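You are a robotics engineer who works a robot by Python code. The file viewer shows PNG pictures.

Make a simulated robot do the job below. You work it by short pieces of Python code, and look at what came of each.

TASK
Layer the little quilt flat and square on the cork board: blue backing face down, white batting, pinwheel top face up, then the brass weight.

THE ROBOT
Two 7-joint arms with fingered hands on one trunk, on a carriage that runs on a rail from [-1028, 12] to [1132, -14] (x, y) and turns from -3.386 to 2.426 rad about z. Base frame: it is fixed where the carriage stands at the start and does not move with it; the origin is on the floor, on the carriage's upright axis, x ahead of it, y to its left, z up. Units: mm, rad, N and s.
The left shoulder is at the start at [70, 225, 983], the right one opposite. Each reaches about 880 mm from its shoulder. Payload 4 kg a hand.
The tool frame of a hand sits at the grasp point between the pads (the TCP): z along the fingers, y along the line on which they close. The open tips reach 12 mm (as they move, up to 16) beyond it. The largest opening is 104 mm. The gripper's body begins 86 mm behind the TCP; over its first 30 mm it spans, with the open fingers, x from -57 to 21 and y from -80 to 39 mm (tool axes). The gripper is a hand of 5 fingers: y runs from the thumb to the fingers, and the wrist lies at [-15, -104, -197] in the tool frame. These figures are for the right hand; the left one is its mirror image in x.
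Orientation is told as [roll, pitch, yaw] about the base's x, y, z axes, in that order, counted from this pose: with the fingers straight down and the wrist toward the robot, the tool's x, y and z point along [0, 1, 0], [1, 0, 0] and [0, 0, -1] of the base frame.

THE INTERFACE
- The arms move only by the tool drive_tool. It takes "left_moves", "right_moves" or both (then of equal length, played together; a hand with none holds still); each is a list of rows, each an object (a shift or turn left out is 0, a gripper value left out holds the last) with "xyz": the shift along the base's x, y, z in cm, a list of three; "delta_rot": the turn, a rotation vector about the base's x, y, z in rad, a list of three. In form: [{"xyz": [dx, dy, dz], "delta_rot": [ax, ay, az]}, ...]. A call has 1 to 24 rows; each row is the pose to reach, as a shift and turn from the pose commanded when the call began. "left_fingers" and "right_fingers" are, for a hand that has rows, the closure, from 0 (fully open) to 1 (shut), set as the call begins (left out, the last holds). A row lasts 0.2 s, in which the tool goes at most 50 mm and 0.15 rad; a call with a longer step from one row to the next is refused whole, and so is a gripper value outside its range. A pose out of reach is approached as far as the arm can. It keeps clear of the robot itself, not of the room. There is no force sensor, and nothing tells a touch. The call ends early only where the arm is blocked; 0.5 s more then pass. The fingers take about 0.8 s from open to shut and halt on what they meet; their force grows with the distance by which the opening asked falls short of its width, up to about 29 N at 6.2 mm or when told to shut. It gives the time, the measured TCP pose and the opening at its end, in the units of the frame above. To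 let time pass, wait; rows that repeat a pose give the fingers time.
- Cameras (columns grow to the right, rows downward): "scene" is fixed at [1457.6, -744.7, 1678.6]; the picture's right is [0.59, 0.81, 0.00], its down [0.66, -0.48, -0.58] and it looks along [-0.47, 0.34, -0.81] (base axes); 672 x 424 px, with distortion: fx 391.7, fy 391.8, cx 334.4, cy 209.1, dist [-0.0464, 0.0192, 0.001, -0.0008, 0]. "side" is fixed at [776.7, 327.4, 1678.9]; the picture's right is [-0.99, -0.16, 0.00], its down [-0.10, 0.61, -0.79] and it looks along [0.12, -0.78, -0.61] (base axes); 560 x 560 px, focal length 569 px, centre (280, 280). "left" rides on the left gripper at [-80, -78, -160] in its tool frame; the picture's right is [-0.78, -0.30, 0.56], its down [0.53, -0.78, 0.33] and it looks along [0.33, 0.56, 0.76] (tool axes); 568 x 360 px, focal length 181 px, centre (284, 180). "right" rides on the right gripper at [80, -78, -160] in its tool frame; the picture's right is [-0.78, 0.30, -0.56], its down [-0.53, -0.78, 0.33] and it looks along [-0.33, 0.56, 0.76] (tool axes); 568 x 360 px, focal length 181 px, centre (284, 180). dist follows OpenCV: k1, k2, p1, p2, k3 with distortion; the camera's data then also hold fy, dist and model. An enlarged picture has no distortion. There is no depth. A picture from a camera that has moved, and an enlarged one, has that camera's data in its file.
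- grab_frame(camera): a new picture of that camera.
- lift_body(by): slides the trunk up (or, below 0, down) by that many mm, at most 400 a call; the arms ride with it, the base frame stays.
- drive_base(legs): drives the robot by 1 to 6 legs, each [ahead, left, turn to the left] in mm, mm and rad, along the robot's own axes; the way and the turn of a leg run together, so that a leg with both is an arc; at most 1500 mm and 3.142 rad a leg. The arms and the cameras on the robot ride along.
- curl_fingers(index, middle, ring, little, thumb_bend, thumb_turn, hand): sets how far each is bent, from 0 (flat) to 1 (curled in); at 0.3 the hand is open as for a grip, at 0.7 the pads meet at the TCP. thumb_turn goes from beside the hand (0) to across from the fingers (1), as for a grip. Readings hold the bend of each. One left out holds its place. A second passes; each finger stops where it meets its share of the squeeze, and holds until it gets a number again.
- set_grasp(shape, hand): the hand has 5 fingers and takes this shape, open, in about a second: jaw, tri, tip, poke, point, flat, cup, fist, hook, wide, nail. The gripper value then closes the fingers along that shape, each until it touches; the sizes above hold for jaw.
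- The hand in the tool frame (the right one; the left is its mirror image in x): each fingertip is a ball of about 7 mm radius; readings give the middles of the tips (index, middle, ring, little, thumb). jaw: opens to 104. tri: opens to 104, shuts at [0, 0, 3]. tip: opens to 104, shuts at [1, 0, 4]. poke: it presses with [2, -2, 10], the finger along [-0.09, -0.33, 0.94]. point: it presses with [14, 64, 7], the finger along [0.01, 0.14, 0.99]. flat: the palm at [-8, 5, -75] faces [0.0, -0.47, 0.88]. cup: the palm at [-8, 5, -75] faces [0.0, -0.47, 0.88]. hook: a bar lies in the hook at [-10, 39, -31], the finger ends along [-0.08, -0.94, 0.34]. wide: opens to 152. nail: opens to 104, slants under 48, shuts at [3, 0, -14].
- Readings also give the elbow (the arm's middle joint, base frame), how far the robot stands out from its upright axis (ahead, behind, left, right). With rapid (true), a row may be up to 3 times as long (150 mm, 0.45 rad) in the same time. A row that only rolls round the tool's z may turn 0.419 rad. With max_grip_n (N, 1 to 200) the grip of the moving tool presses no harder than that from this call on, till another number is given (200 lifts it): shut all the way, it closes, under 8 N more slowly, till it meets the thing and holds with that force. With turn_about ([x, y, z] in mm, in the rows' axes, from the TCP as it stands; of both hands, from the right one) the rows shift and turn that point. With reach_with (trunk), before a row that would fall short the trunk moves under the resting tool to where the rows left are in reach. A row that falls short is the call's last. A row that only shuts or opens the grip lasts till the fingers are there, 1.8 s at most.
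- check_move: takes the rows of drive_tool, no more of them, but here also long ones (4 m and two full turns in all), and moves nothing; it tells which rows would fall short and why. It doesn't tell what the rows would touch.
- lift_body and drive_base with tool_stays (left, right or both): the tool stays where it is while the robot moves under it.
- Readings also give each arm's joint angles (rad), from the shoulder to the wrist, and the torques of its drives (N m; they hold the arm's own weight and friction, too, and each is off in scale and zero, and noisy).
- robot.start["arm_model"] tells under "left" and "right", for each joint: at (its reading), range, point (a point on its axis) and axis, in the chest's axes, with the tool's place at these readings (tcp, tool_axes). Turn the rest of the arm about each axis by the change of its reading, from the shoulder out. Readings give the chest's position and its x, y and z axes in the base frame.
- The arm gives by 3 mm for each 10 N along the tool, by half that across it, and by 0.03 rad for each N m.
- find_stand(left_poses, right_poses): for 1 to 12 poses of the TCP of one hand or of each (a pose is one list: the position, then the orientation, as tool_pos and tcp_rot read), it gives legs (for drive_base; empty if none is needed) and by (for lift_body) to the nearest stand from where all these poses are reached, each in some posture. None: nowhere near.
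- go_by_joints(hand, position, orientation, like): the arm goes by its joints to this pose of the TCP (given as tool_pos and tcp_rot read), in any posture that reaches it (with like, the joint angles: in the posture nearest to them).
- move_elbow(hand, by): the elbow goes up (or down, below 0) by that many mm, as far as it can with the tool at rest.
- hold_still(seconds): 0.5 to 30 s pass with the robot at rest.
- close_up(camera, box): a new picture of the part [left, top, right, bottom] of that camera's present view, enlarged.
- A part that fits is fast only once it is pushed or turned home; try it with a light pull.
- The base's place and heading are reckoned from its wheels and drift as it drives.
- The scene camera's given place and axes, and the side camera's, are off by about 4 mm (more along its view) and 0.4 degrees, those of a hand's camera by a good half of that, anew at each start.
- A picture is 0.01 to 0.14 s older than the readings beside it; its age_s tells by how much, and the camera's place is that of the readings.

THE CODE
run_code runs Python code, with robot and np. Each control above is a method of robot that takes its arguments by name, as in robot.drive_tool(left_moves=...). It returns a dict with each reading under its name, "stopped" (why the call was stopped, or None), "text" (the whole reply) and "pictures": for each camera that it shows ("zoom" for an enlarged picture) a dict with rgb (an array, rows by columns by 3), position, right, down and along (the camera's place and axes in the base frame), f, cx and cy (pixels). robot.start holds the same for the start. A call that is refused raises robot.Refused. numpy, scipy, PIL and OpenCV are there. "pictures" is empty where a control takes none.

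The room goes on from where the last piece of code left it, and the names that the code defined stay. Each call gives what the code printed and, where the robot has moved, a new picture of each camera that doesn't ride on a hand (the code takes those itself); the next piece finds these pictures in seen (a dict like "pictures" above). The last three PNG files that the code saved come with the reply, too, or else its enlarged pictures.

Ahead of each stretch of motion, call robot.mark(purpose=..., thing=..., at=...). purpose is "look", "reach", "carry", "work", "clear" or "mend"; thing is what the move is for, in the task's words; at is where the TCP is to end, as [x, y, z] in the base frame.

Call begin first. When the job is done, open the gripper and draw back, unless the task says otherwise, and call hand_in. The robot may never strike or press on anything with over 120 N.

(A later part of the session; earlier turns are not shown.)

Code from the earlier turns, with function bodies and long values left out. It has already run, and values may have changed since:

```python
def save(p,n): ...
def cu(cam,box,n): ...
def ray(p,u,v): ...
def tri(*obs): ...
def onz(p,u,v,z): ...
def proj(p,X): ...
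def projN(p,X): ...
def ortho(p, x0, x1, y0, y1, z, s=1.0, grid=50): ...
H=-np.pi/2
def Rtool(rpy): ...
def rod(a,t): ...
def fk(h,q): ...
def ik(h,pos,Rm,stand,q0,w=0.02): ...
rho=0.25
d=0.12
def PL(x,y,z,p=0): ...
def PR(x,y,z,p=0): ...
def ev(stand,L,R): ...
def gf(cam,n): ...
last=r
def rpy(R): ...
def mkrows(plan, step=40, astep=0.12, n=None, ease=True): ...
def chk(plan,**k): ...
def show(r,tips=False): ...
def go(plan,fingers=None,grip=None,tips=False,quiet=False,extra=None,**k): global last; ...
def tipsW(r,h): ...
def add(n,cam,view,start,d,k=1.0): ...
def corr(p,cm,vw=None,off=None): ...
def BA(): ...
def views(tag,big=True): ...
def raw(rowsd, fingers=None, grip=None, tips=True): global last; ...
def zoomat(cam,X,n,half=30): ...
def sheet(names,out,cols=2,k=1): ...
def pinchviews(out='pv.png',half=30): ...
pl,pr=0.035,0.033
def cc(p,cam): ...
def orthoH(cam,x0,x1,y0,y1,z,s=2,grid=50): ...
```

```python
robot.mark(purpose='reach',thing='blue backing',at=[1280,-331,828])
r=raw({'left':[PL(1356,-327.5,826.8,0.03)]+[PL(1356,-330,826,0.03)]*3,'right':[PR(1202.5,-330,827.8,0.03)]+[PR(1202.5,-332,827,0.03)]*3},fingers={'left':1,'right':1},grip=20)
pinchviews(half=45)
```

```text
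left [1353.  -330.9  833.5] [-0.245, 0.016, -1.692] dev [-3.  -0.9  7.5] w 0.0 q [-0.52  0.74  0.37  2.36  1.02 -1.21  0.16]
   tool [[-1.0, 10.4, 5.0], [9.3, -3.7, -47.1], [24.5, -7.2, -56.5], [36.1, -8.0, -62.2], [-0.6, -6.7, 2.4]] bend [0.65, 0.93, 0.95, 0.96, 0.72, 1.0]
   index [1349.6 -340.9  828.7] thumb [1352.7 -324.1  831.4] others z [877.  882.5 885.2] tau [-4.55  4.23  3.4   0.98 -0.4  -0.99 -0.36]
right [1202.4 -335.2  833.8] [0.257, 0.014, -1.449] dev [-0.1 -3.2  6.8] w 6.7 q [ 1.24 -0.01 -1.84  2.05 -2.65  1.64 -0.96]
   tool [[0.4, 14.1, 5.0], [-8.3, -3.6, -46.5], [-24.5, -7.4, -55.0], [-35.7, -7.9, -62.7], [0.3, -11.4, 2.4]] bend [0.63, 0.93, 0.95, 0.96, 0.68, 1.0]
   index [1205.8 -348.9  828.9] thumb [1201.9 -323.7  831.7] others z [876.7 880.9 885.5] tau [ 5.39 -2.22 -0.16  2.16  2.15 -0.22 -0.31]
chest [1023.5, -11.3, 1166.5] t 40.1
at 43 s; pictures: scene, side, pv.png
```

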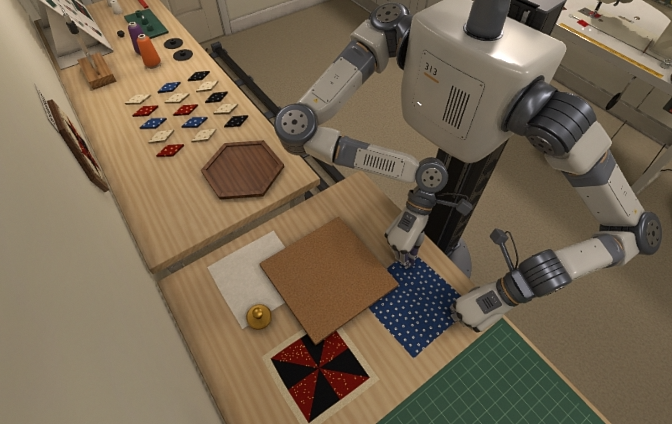

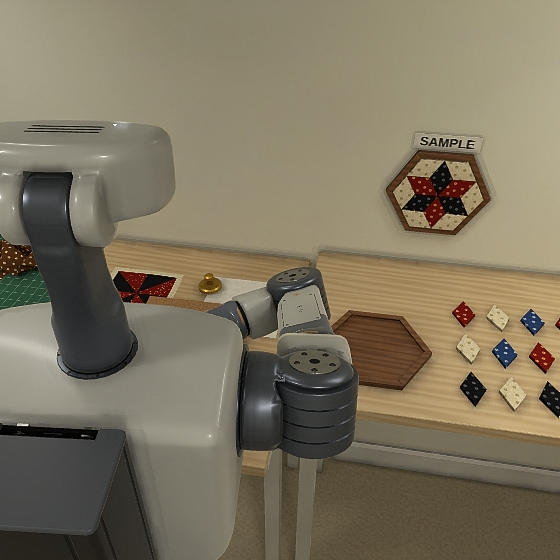

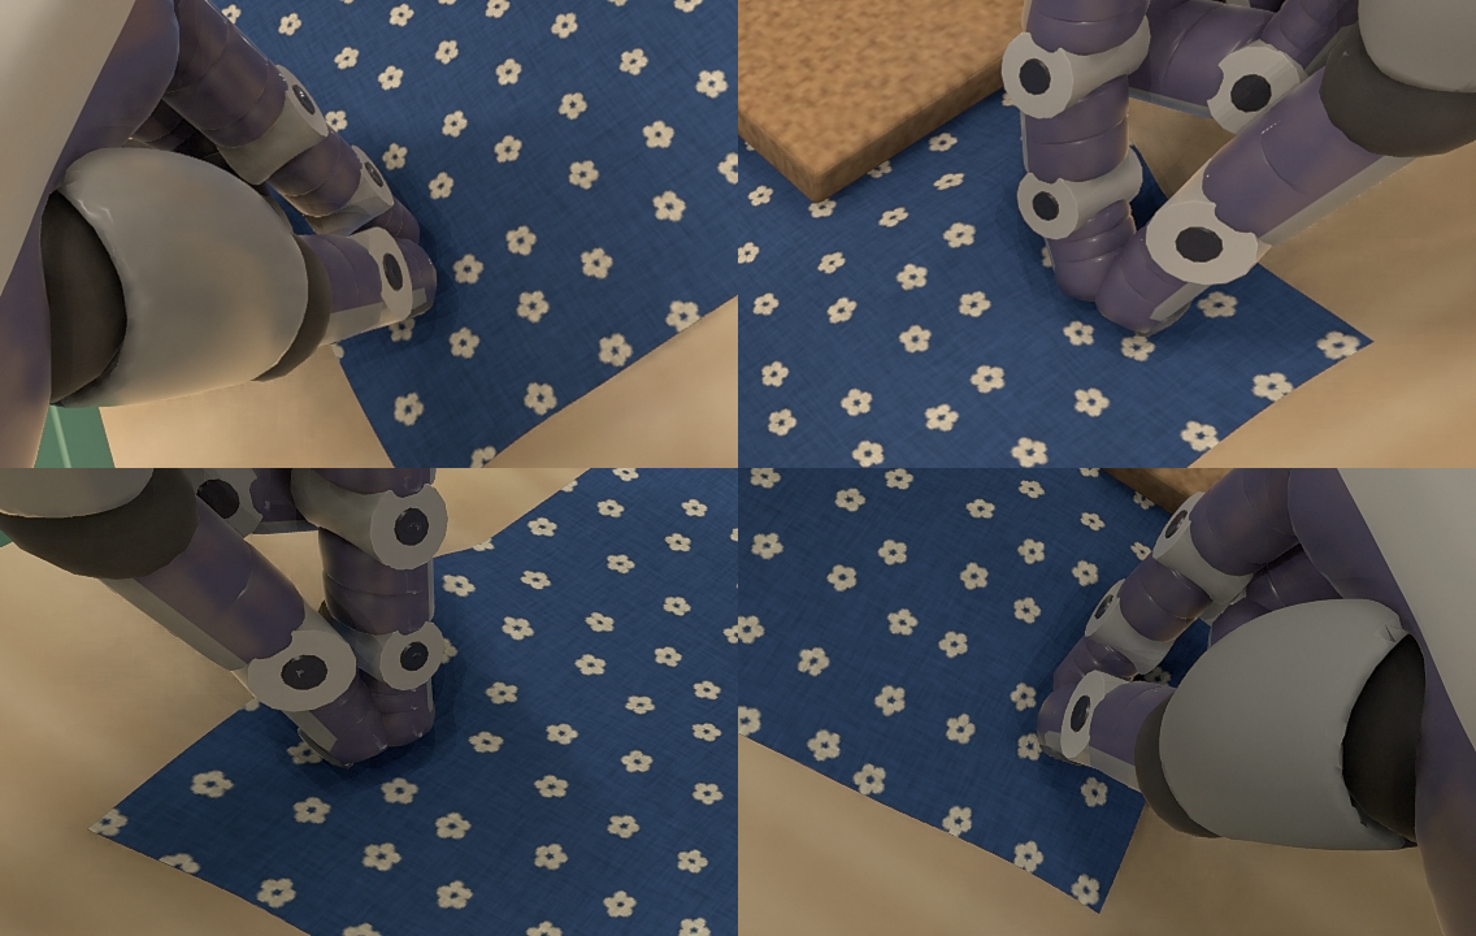

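```python
robot.mark(purpose='mend',thing='blue backing',at=[1280,-328,840])
r=raw({'left':[PL(1356,-329,834,0.02),PL(1356,-328,841,0.0)],'right':[PR(1202.5,-331,835,0.02),PR(1202.5,-330,842,0.0)]},tips=False)
r=raw({'left':[PL(1354,-327,841,-0.018)]*2,'right':[PR(1204,-329,842,-0.018)]*2},fingers={'left':0.38,'right':0.38})
sheet([orthoH(c,1150,1410,-510,-250,822,2.5,25) for c in('left','right')],'o.png')
views('8',False)
```

```text
left [1354.4 -326.7  843.3] [-0.252, 0.002, -1.694] dev [-1.6  1.3  2.3] w 0.0 q [-0.54  0.73  0.42  2.39  1.04 -1.21  0.16]
right [1203.3 -329.   840.7] [0.25, -0.002, -1.452] dev [ 0.8  1.  -1.3] w 0.8 q [ 1.25 -0.03 -1.83  2.07 -2.64  1.68 -0.94]
chest [1024.0, -12.8, 1166.8] t 44.4
left [1353.4 -327.3  842.1] [-0.249, -0.012, -1.694] dev [-0.6 -0.3  1.1] w 65.2 q [-0.55  0.72  0.42  2.39  1.03 -1.2   0.15]
   tool [[0.1, 38.8, 3.5], [8.1, -3.2, -47.9], [25.0, -6.1, -56.7], [35.7, -8.1, -61.5], [-0.5, -40.1, 2.9]] bend [0.45, 0.93, 0.95, 0.96, 0.46, 1.0]
   index [1347.9 -365.7  839.1] thumb [1357.1 -287.4  838.9] others z [886.5 890.8 892.8] tau [-0.32  5.26  6.19  3.97  0.07  1.2  -0.19]
right [1204.6 -329.6  842.1] [0.251, -0.017, -1.454] dev [ 0.6 -0.6  0.1] w 61.7 q [ 1.22 -0.03 -1.83  2.07 -2.68  1.71 -0.96]
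   tool [[0.2, 38.7, 3.3], [-9.4, -4.0, -46.5], [-25.0, -6.1, -56.5], [-37.4, -8.7, -63.7], [0.7, -39.5, 3.5]] bend [0.45, 0.93, 0.96, 0.98, 0.47, 1.0]
   index [1210.1 -368.   839.6] thumb [1201.5 -290.2  838.2] others z [884.7 890.5 894.4] tau [10.85 -3.1   5.61  2.39 -0.78  0.27 -0.03]
chest [1025.2, -11.8, 1169.0] t 45.5
at 46 s; pictures: scene, side, o.png, l8.png, r8.png
```

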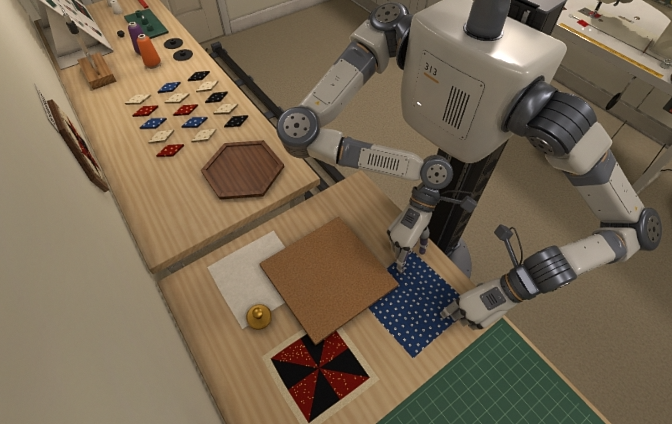

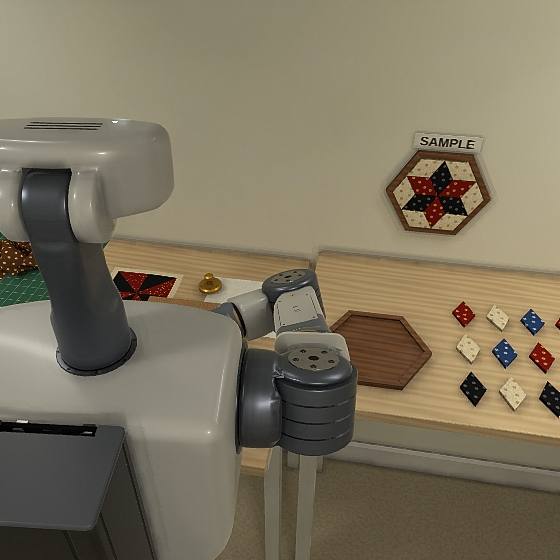

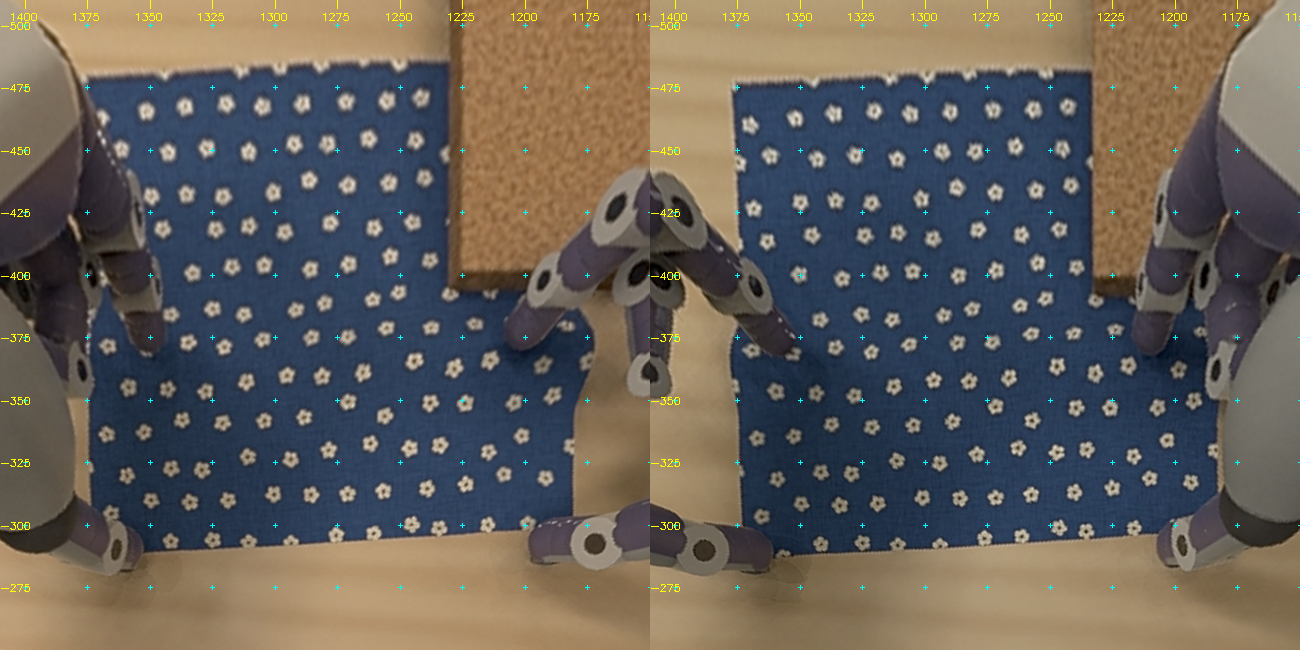

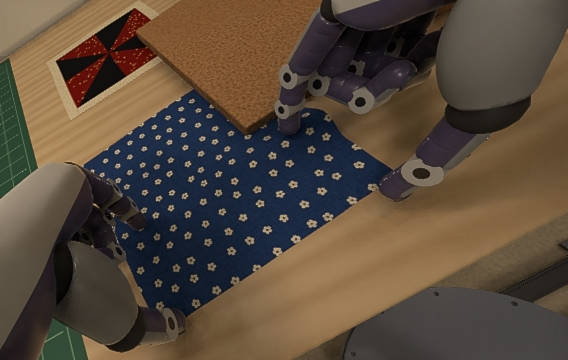

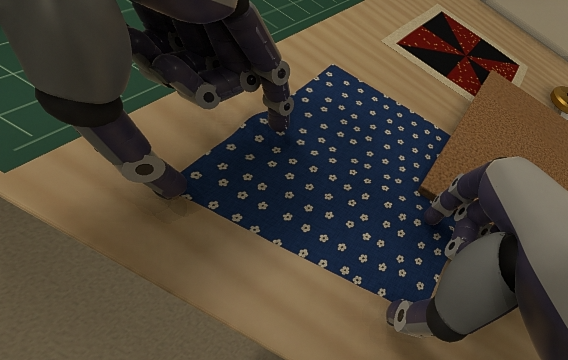

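```python
robot.mark(purpose='reach',thing='blue backing',at=[1280,-346,831])
r=go({'left':[PL(1354,-330,829.8,-0.018)],'right':[PR(1204,-339.5,831,-0.018)]},n=3,tips=True)
pinchviews('pv0.png',half=55)
r=raw({'left':[PL(1353.5,-335,829.8,-0.018),PL(1353,-341,829.8,-0.018)]+[PL(1352.5,-344,829.8,-0.018)]*3,'right':[PR(1204.3,-343,831,-0.018),PR(1204.6,-347,831,-0.018)]+[PR(1205,-350,831,-0.018)]*3},fingers={'left':1,'right':1},grip=18)
pinchviews(half=55)
```

```text
left [1353.7 -328.3  832.9] [-0.249, -0.012, -1.694] dev [-0.3  1.7  3.1] w 67.9 q [-0.54  0.71  0.39  2.37  1.01 -1.18  0.13]
   tool [[0.1, 38.8, 3.5], [8.1, -3.2, -47.9], [24.2, -7.4, -54.4], [35.7, -8.1, -61.5], [0.3, -41.4, 3.2]] bend [0.45, 0.93, 0.95, 0.96, 0.43, 1.0]
   index [1348.2 -366.7  829.9] thumb [1358.3 -287.2  829.2] others z [877.3 879.6 883.6] tau [-1.36  4.79  4.96  3.1  -0.1   0.82 -0.21]
right [1203.2 -337.7  832.8] [0.253, -0.016, -1.452] dev [-0.8  1.8  1.8] w 64.8 q [ 1.22 -0.01 -1.84  2.04 -2.69  1.66 -0.97]
   tool [[0.2, 38.7, 3.3], [-9.4, -4.0, -46.5], [-25.1, -6.8, -56.2], [-36.7, -7.9, -61.9], [0.9, -41.1, 2.3]] bend [0.45, 0.93, 0.95, 0.96, 0.44, 1.0]
   index [1208.8 -376.1  830.3] thumb [1199.8 -296.8  830.1] others z [875.4 880.8 883.4] tau [ 9.92 -1.74  4.24  1.67 -0.45  0.36 -0.14]
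chest [1024.9, -10.7, 1168.5] t 46.4
left [1352.5 -341.7  831.4] [-0.25, -0.016, -1.693] dev [0.  2.3 1.6] w 42.2 q [-0.48  0.73  0.34  2.34  1.   -1.18  0.15]
   tool [[-0.3, 17.9, 4.9], [8.1, -3.2, -47.9], [24.2, -7.4, -54.4], [35.7, -8.1, -61.5], [-0.5, -42.8, 2.9]] bend [0.61, 0.93, 0.95, 0.96, 0.44, 0.99]
   index [1348.8 -359.4  827. ] thumb [1356.5 -299.1  828. ] others z [875.8 878.  882. ] tau [-1.45  4.17  5.65  3.18 -0.19  0.9  -0.35]
right [1205.2 -348.6  832.2] [0.253, -0.016, -1.452] dev [0.2 1.4 1.2] w 46.3 q [ 1.23  0.   -1.83  2.02 -2.68  1.63 -0.99]
   tool [[0.8, 20.3, 4.1], [-9.4, -4.0, -46.5], [-25.1, -6.8, -56.2], [-36.7, -7.9, -61.9], [1.2, -42.2, 2.4]] bend [0.59, 0.93, 0.95, 0.96, 0.46, 0.99]
   index [1209.4 -368.6  828.8] thumb [1202.  -306.5  829.5] others z [874.8 880.2 882.8] tau [10.17 -2.03  4.17  1.75 -0.49  0.46 -0.13]
chest [1025.0, -10.9, 1168.3] t 47.9
at 48 s; pictures: scene, side, pv0.png, pv.png
```

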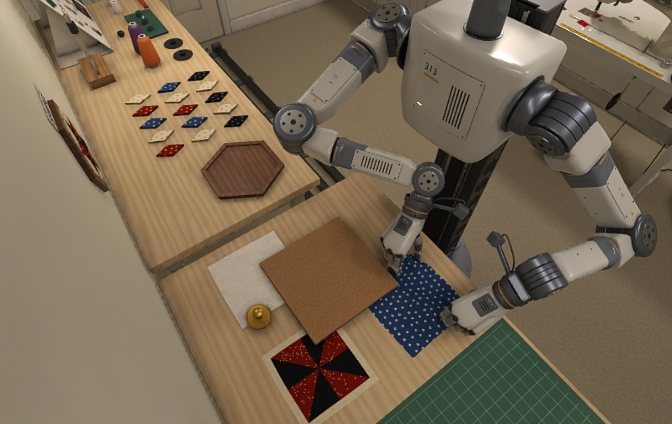

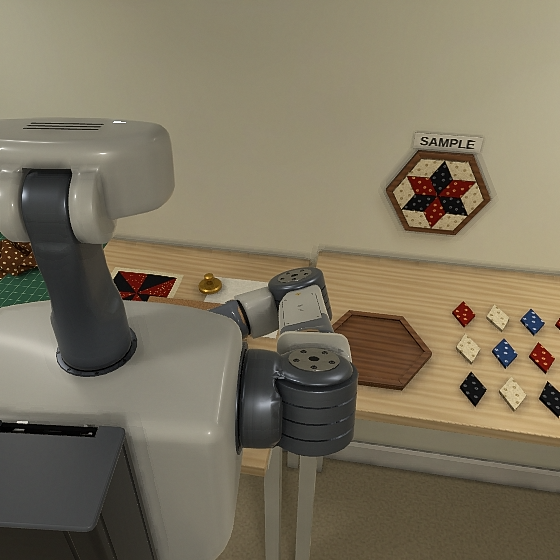

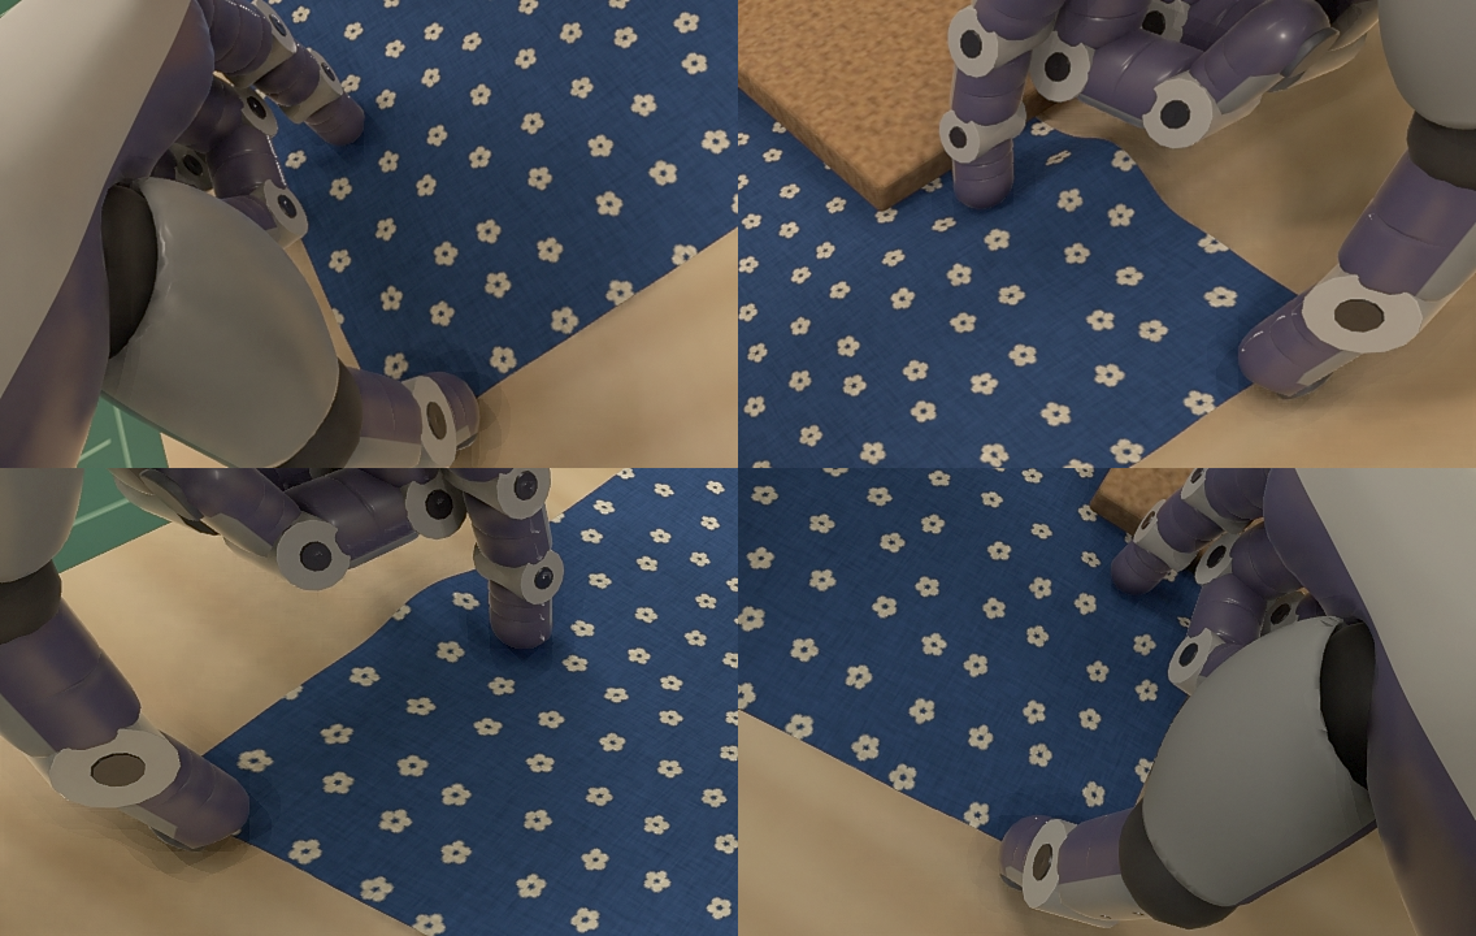

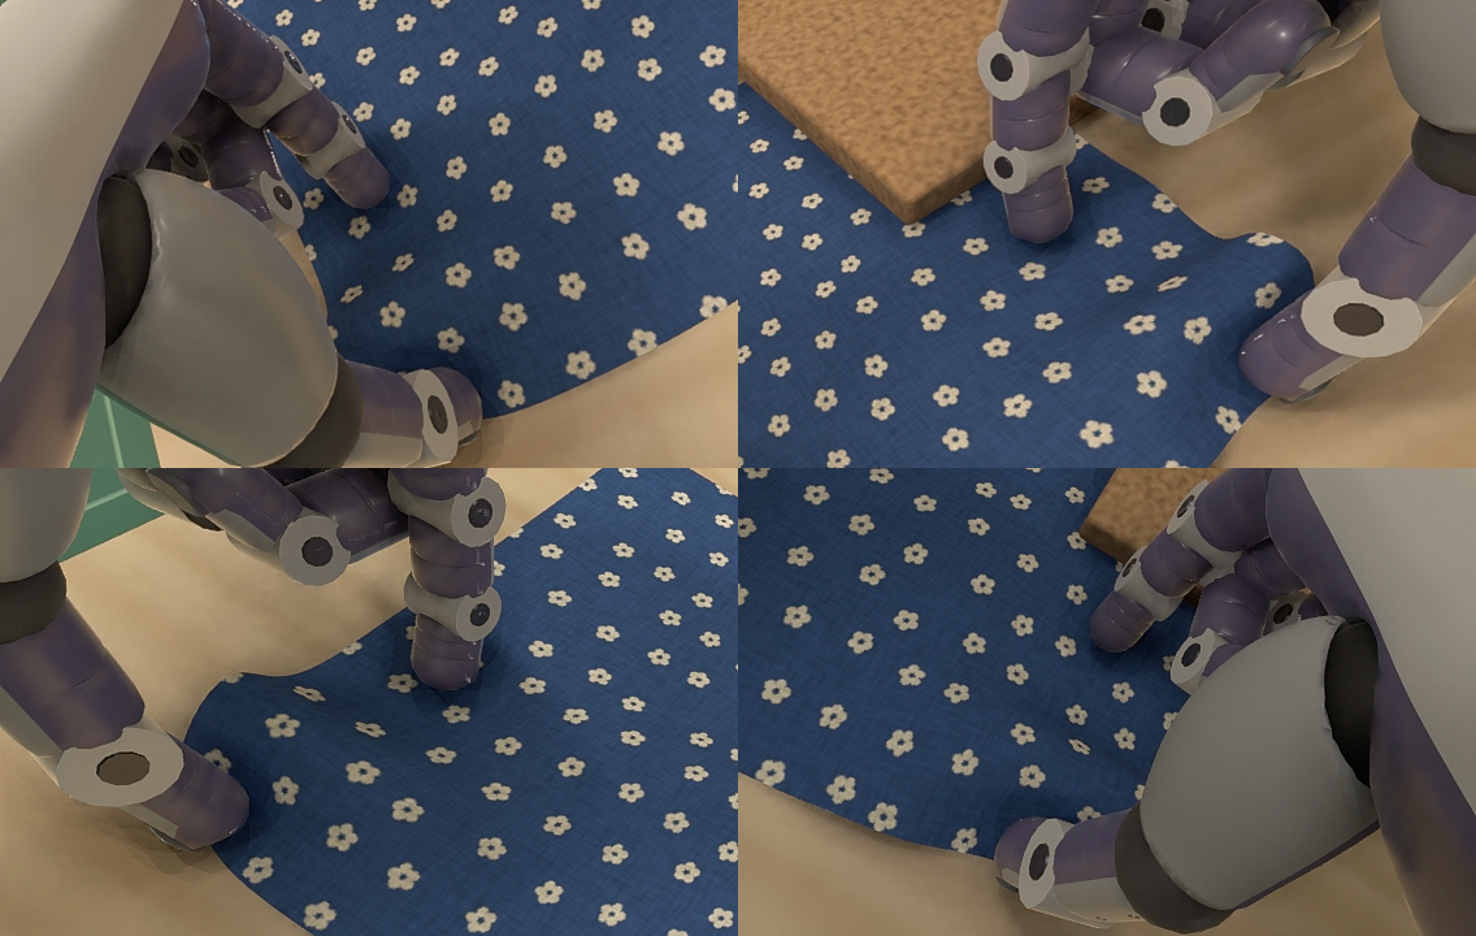

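```python
robot.mark(purpose='reach',thing='blue backing',at=[1280,-346,831])
try:
    r=robot.curl_fingers(thumb_bend=0.66,hand='both');last=r;show(r,True)
except Exception as e:
    print('refused',e)
    r=robot.curl_fingers(thumb_bend=0.66,hand='right');last=r;show(r,True)
pinchviews(half=55)
```

```text
refused name a hand and at least one of index, middle, ring, little, thumb_bend, thumb_turn, and nothing else
left [1352.  -343.3  832.2] [-0.251, -0.018, -1.693] dev [-0.5  0.7  2.4] w 2.6 q [-0.48  0.73  0.34  2.34  1.   -1.18  0.15]
   tool [[-4.6, -10.2, -2.2], [8.2, -2.4, -54.3], [24.2, -6.3, -61.1], [35.6, -7.2, -67.0], [-1.6, -24.4, 1.6]] bend [0.75, 0.97, 0.99, 1.0, 0.58, 1.0]
   index [1349.4 -332.6  835.3] thumb [1353.  -318.9  830.6] others z [882.7 885.3 888.1] tau [-0.94  4.28  5.98  3.53 -0.28  1.17 -0.33]
right [1205.1 -348.1  832.2] [0.253, -0.016, -1.452] dev [0.1 1.9 1.2] w 26.1 q [ 1.23  0.   -1.83  2.02 -2.68  1.63 -0.99]
   tool [[1.7, 16.3, 3.8], [-9.4, -4.0, -46.5], [-25.1, -6.8, -56.2], [-36.7, -7.9, -61.9], [2.5, -25.1, 3.0]] bend [0.63, 0.93, 0.95, 0.96, 0.57, 0.99]
   index [1209.6 -364.   829.2] thumb [1205.3 -322.8  829.5] others z [874.8 880.2 882.8] tau [10.24 -1.82  4.62  1.25 -0.65  0.57 -0.09]
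chest [1025.0, -10.5, 1168.2] t 49.4
at 50 s; pictures: scene, side, pv.png
```

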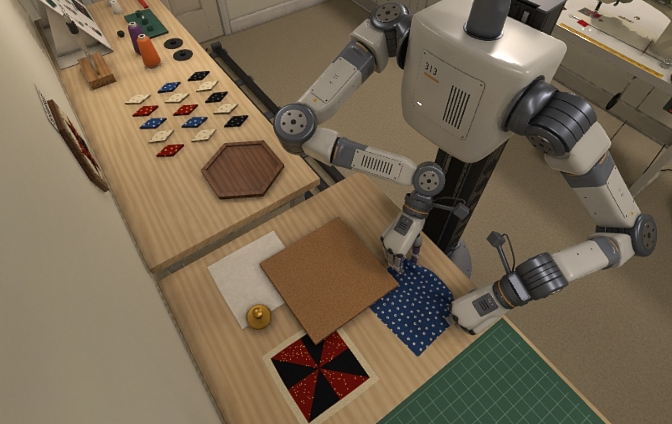

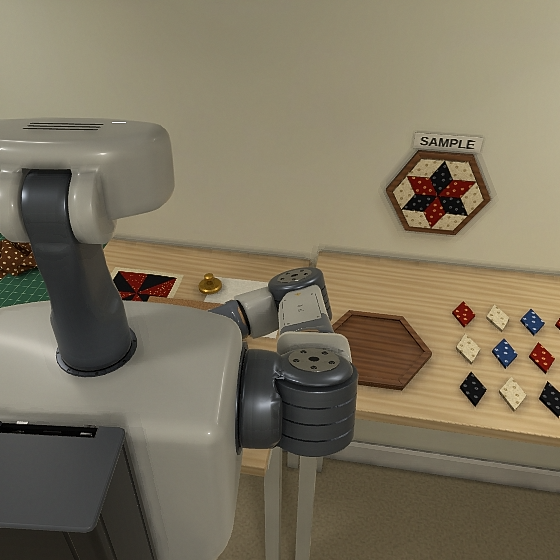

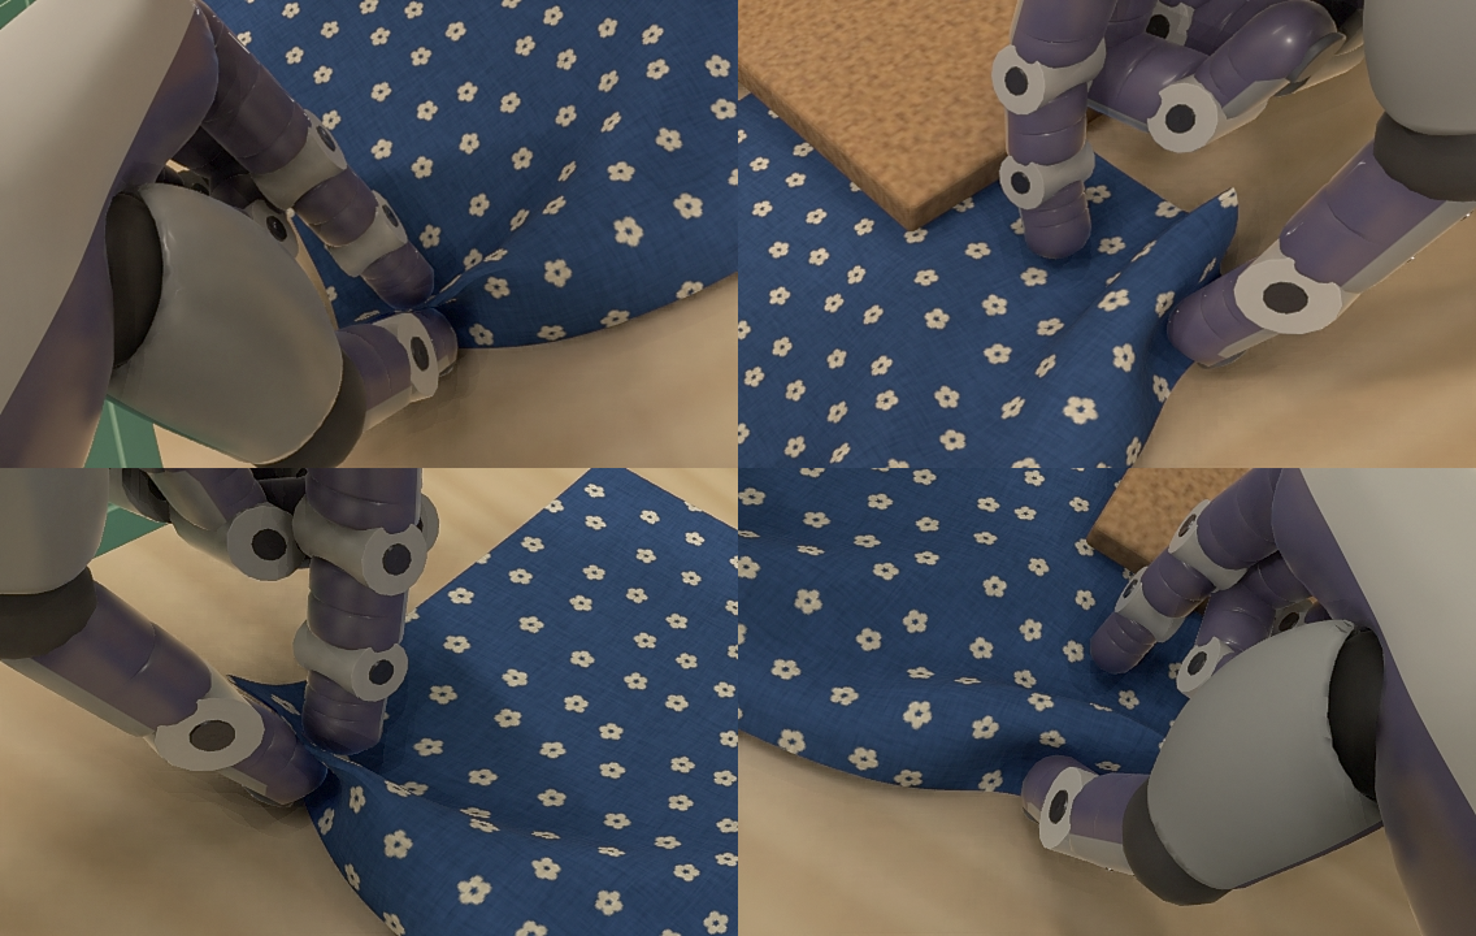

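```python
r=raw({'right':[PR(1205,-348.5,832,-0.018)]+[PR(1205,-347,832.5,-0.018)]*6},fingers={'right':1},grip=18)
pinchviews(half=40)
```

```text
left [1351.9 -343.5  832.2] [-0.251, -0.018, -1.693] dev [-0.6  0.5  2.4] w 2.0 q [-0.48  0.73  0.34  2.34  1.   -1.18  0.15]
   tool [[-3.8, -9.3, -1.3], [8.8, -1.5, -58.6], [24.7, -4.2, -64.5], [36.9, -5.0, -70.5], [-1.0, -22.2, 2.3]] bend [0.75, 1.0, 1.0, 1.0, 0.58, 1.0]
   index [1349.7 -333.8  834.2] thumb [1353.1 -321.3  829.8] others z [886.7 888.5 891.2] tau [-0.72  4.94  6.01  3.28 -0.15  1.16 -0.31]
right [1205.  -345.8  834.4] [0.251, -0.018, -1.453] dev [0.  1.2 1.9] w 0.0 q [ 1.23 -0.01 -1.83  2.03 -2.68  1.64 -0.98]
   tool [[2.2, 4.4, 3.5], [-8.8, -3.5, -50.1], [-24.5, -7.2, -57.7], [-36.0, -8.0, -65.0], [-0.2, -8.2, 3.8]] bend [0.69, 0.95, 0.97, 0.98, 0.7, 1.0]
   index [1208.5 -349.9  831.6] thumb [1204.8 -337.6  830.5] others z [880.7 884.1 888.3] tau [10.52 -1.96  4.84  2.04 -0.59  0.19 -0.05]
chest [1025.0, -10.8, 1168.3] t 51.6
at 52 s; pictures: scene, side, pv.png
```

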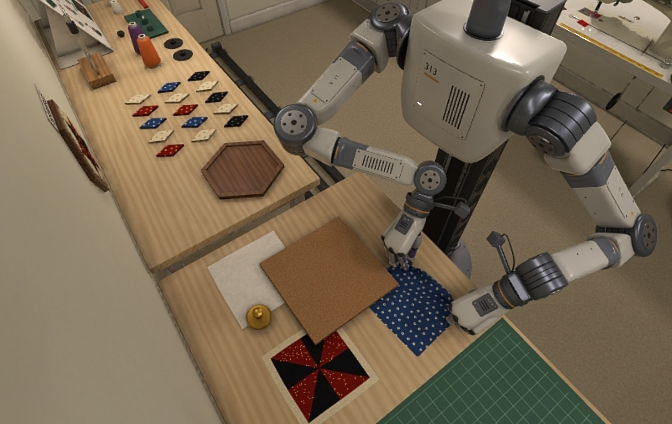

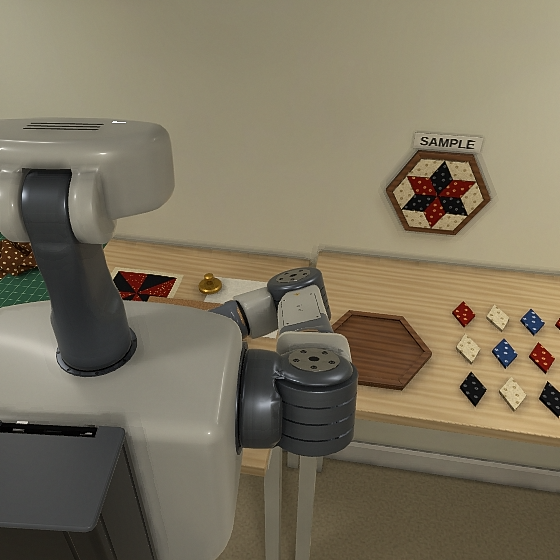

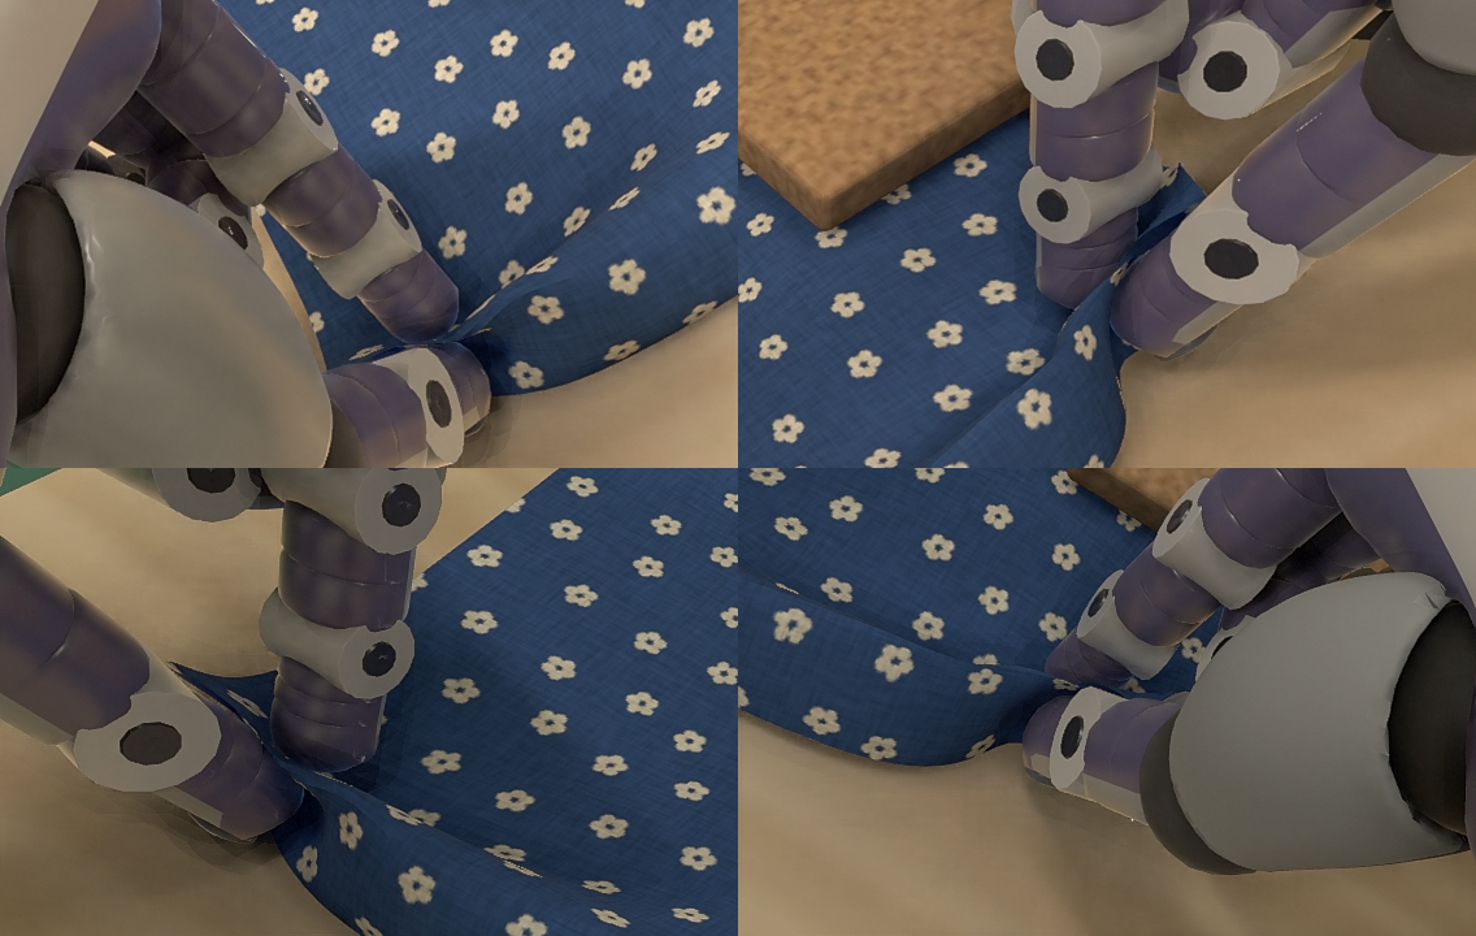

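```python
def setoff():
    global OFF
    OFF={h:(np.array(last[h+'_fingertips'][0])+np.array(last[h+'_fingertips'][4]))/2 for h in('left','right')}
BIAS={'left':np.array([-0.5,0.3,1.3]),'right':np.array([0.5,1.0,-1.0])}
setoff();print(OFF)
def PP(h,x,y,z,p=0.0,dyaw=0.0,roll=None):
    o=[(-rho if h=='left' else rho) if roll is None else roll,p,H+(-d if h=='left' else d)+dyaw]
    return list(np.array([x,y,z])-Rtool(o)@OFF[h]-BIAS[h])+o
def both(cx,cy,z,sp,p=0.0,a=0.0):
    return PP('left',cx+sp/2*np.cos(a),cy+sp/2*np.sin(a),z,p,a),PP('right',cx-sp/2*np.cos(a),cy-sp/2*np.sin(a),z,p,a)
def plan2(*w): return {'left':[a[0] for a in w],'right':[a[1] for a in w]}
robot.mark(purpose='carry',thing='blue backing',at=[1115,-590,850])
plan=plan2(both(1280,-350,858,149,0,0.04),both(1281,-366,900,151,0.03,0))
chk(plan,step=16)
r=go(plan,step=16,tips=True)
gf('left','l9');gf('right','r9');cu('scene',[280,180,520,380],'s9')
sheet(['l9','r9'],'v.png',k=1.3)
```

```text
{'left': array([ -2.4 , -15.75,   0.5 ]), 'right': array([ 1.  , -1.9 ,  3.65])}
7 rows: every row is in reach
left fingertips at the last pose, as now bent (base frame): [[1355.0, -372.0, 901.0], [1380.0, -384.0, 954.0], [1397.0, -384.0, 956.0], [1410.0, -385.0, 958.0], [1358.0, -359.0, 898.0]]
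right fingertips at the last pose, as now bent (base frame): [[1207.0, -372.0, 900.0], [1183.0, -368.0, 949.0], [1165.0, -368.0, 953.0], [1152.0, -368.0, 957.0], [1204.0, -360.0, 900.0]]
left [1357.4 -382.1  898.3] [-0.248, 0.026, -1.693] dev [-0.1  0.1  0.2] w 8.4 q [-0.19  0.89  0.27  2.32  1.11 -1.37  0.34]
   tool [[-4.0, -7.9, -0.7], [8.8, -1.5, -58.6], [24.7, -4.2, -64.5], [36.9, -5.0, -70.5], [0.2, -22.6, 1.9]] bend [0.74, 1.0, 1.0, 1.0, 0.58, 1.0]
   index [1354.7 -373.9  900.2] thumb [1359.9 -359.6  897. ] others z [953.  954.9 957.7] tau [ 2.45  6.52  7.38  2.43 -0.15  1.16 -0.29]
right [1204.1 -368.5  902.9] [0.249, 0.033, -1.452] dev [ 0.7  0.7 -1.3] w 0.0 q [ 1.34  0.04 -1.65  2.06 -2.47  1.67 -1.08]
   tool [[1.1, 4.7, 3.8], [-8.7, -2.9, -58.7], [-24.4, -4.5, -65.5], [-37.6, -5.7, -70.0], [-1.2, -7.7, 4.2]] bend [0.68, 1.0, 1.0, 1.0, 0.7, 1.0]
   index [1206.6 -372.8  899.3] thumb [1203.  -360.7  898.8] others z [957.7 960.5 961.6] tau [11.58 -2.1   6.13  1.74 -0.71  0.41  0.02]
chest [1023.8, -13.4, 1167.3] t 53.5
at 54 s; pictures: scene, side, r9.png, s9.png, v.png
```

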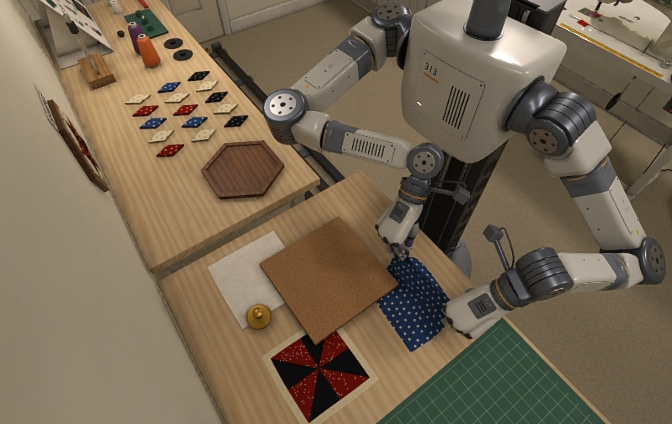

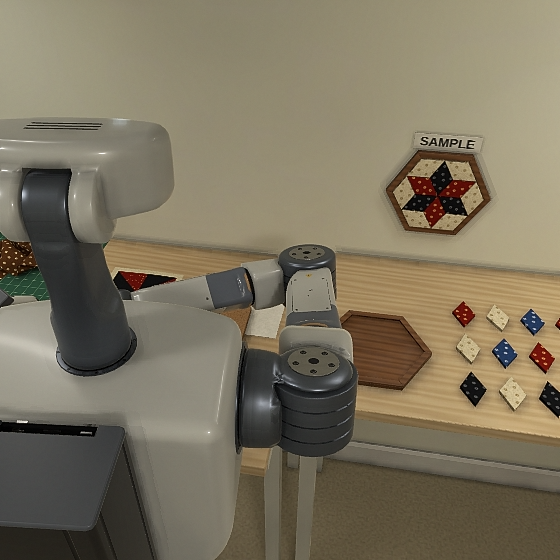

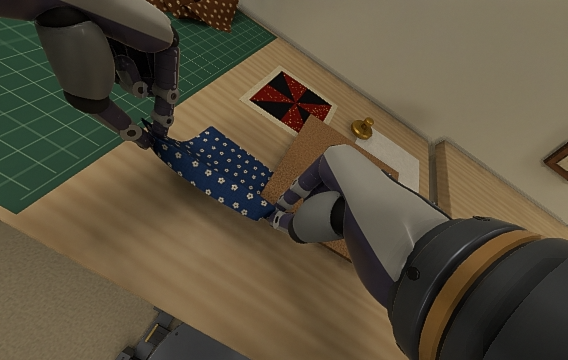

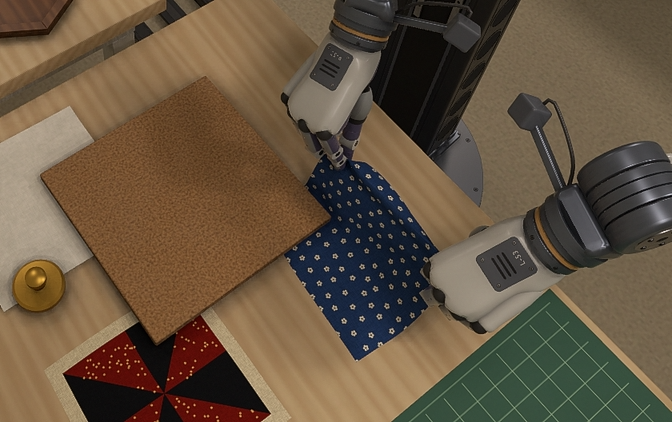

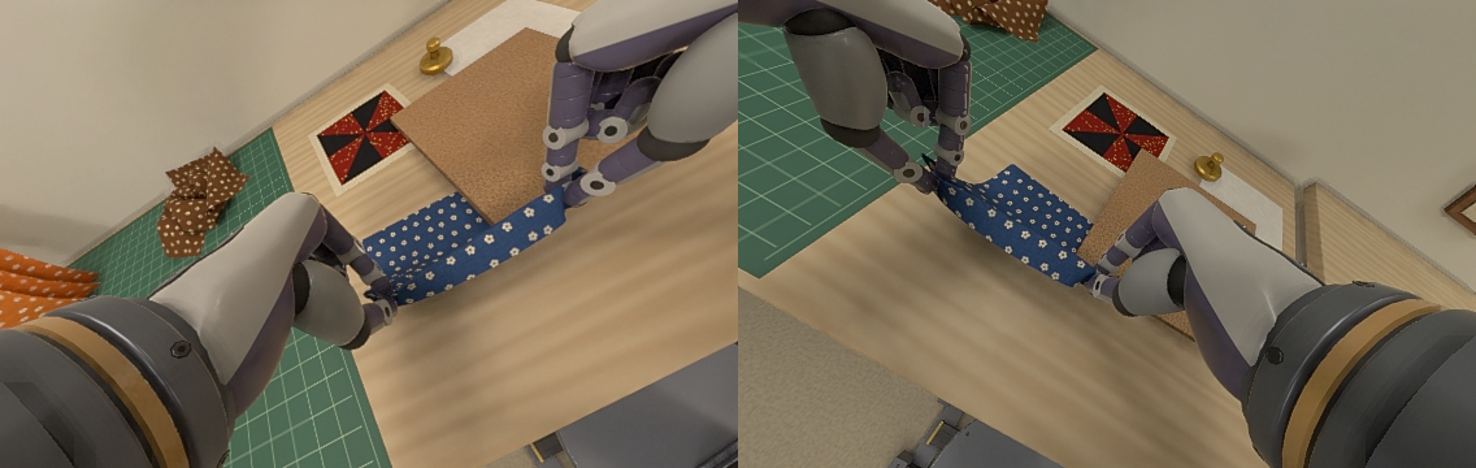

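```python
pinchviews(half=35)
r=robot.grab_frame(camera='scene');print(r['text'][:900])
```

```text
taken
at 54 s; pictures: pv.png
```

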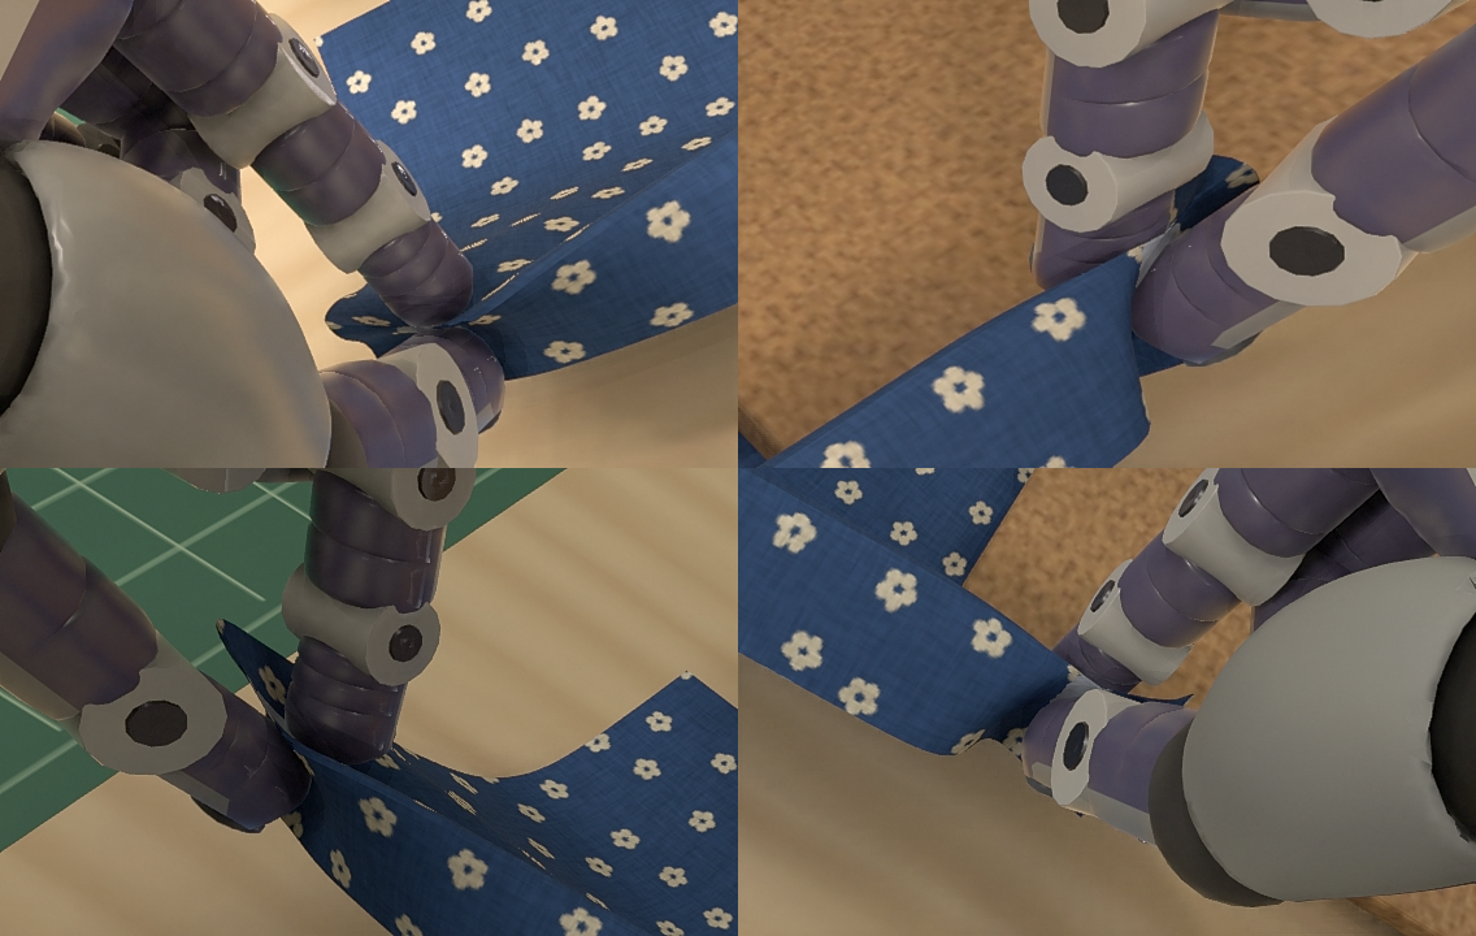

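```python
plan=plan2(both(1281,-371,950,150,0.1),both(1278,-376,1010,150,0.2))
c=chk(plan,step=18)
def look3(tag,box=[230,170,530,400]):
    gf('left','l'+tag);gf('right','r'+tag);cu('scene',box,'s'+tag);sheet(['l'+tag,'r'+tag],'v.png',k=1.3)
    import os
    os.remove('l'+tag+'.png');os.remove('r'+tag+'.png')
if 'every row is in reach' in c['text']:
    r=go(plan,step=18,tips=True);look3('10')
```

```text
8 rows: every row is in reach
left fingertips at the last pose, as now bent (base frame): [[1351.0, -384.0, 1010.0], [1376.0, -403.0, 1061.0], [1393.0, -403.0, 1063.0], [1406.0, -405.0, 1065.0], [1356.0, -370.0, 1009.0]]
right fingertips at the last pose, as now bent (base frame): [[1204.0, -382.0, 1008.0], [1179.0, -390.0, 1067.0], [1162.0, -391.0, 1070.0], [1149.0, -391.0, 1071.0], [1200.0, -370.0, 1010.0]]
left [1356.  -391.2 1006.1] [-0.252, 0.193, -1.69] dev [1.9 0.7 0.6] w 8.4 q [ 0.39  1.09  0.01  2.24  1.41 -1.68  0.59]
   tool [[-4.0, -7.9, -0.7], [8.8, -1.5, -58.6], [24.7, -4.2, -64.5], [36.9, -5.0, -70.5], [0.2, -22.6, 1.9]] bend [0.74, 1.0, 1.0, 1.0, 0.58, 1.0]
   index [1353.2 -383.4 1009.3] thumb [1358.4 -368.8 1008.6] others z [1059.9 1062.2 1065. ] tau [ 5.68  6.56  7.82  0.49 -0.27  1.06 -0.26]
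right [1201.2 -377.6 1013.3] [0.251, 0.195, -1.452] dev [ 0.3  2.1 -0.5] w 0.0 q [ 1.58  0.07 -1.42  2.   -2.01  1.65 -1.18]
   tool [[1.0, 5.8, 3.3], [-8.7, -2.9, -58.7], [-24.4, -4.5, -65.5], [-37.6, -5.7, -70.0], [-1.2, -7.7, 4.2]] bend [0.68, 1.0, 1.0, 1.0, 0.7, 1.0]
   index [1203.6 -382.5 1009.3] thumb [1200.1 -369.3 1010.5] others z [1067.5 1070.5 1071.8] tau [12.33  0.58  6.7  -0.7  -0.56  0.07 -0.08]
chest [1023.7, -13.1, 1166.8] t 55.9
at 57 s; pictures: scene, side, s10.png, v.png
```

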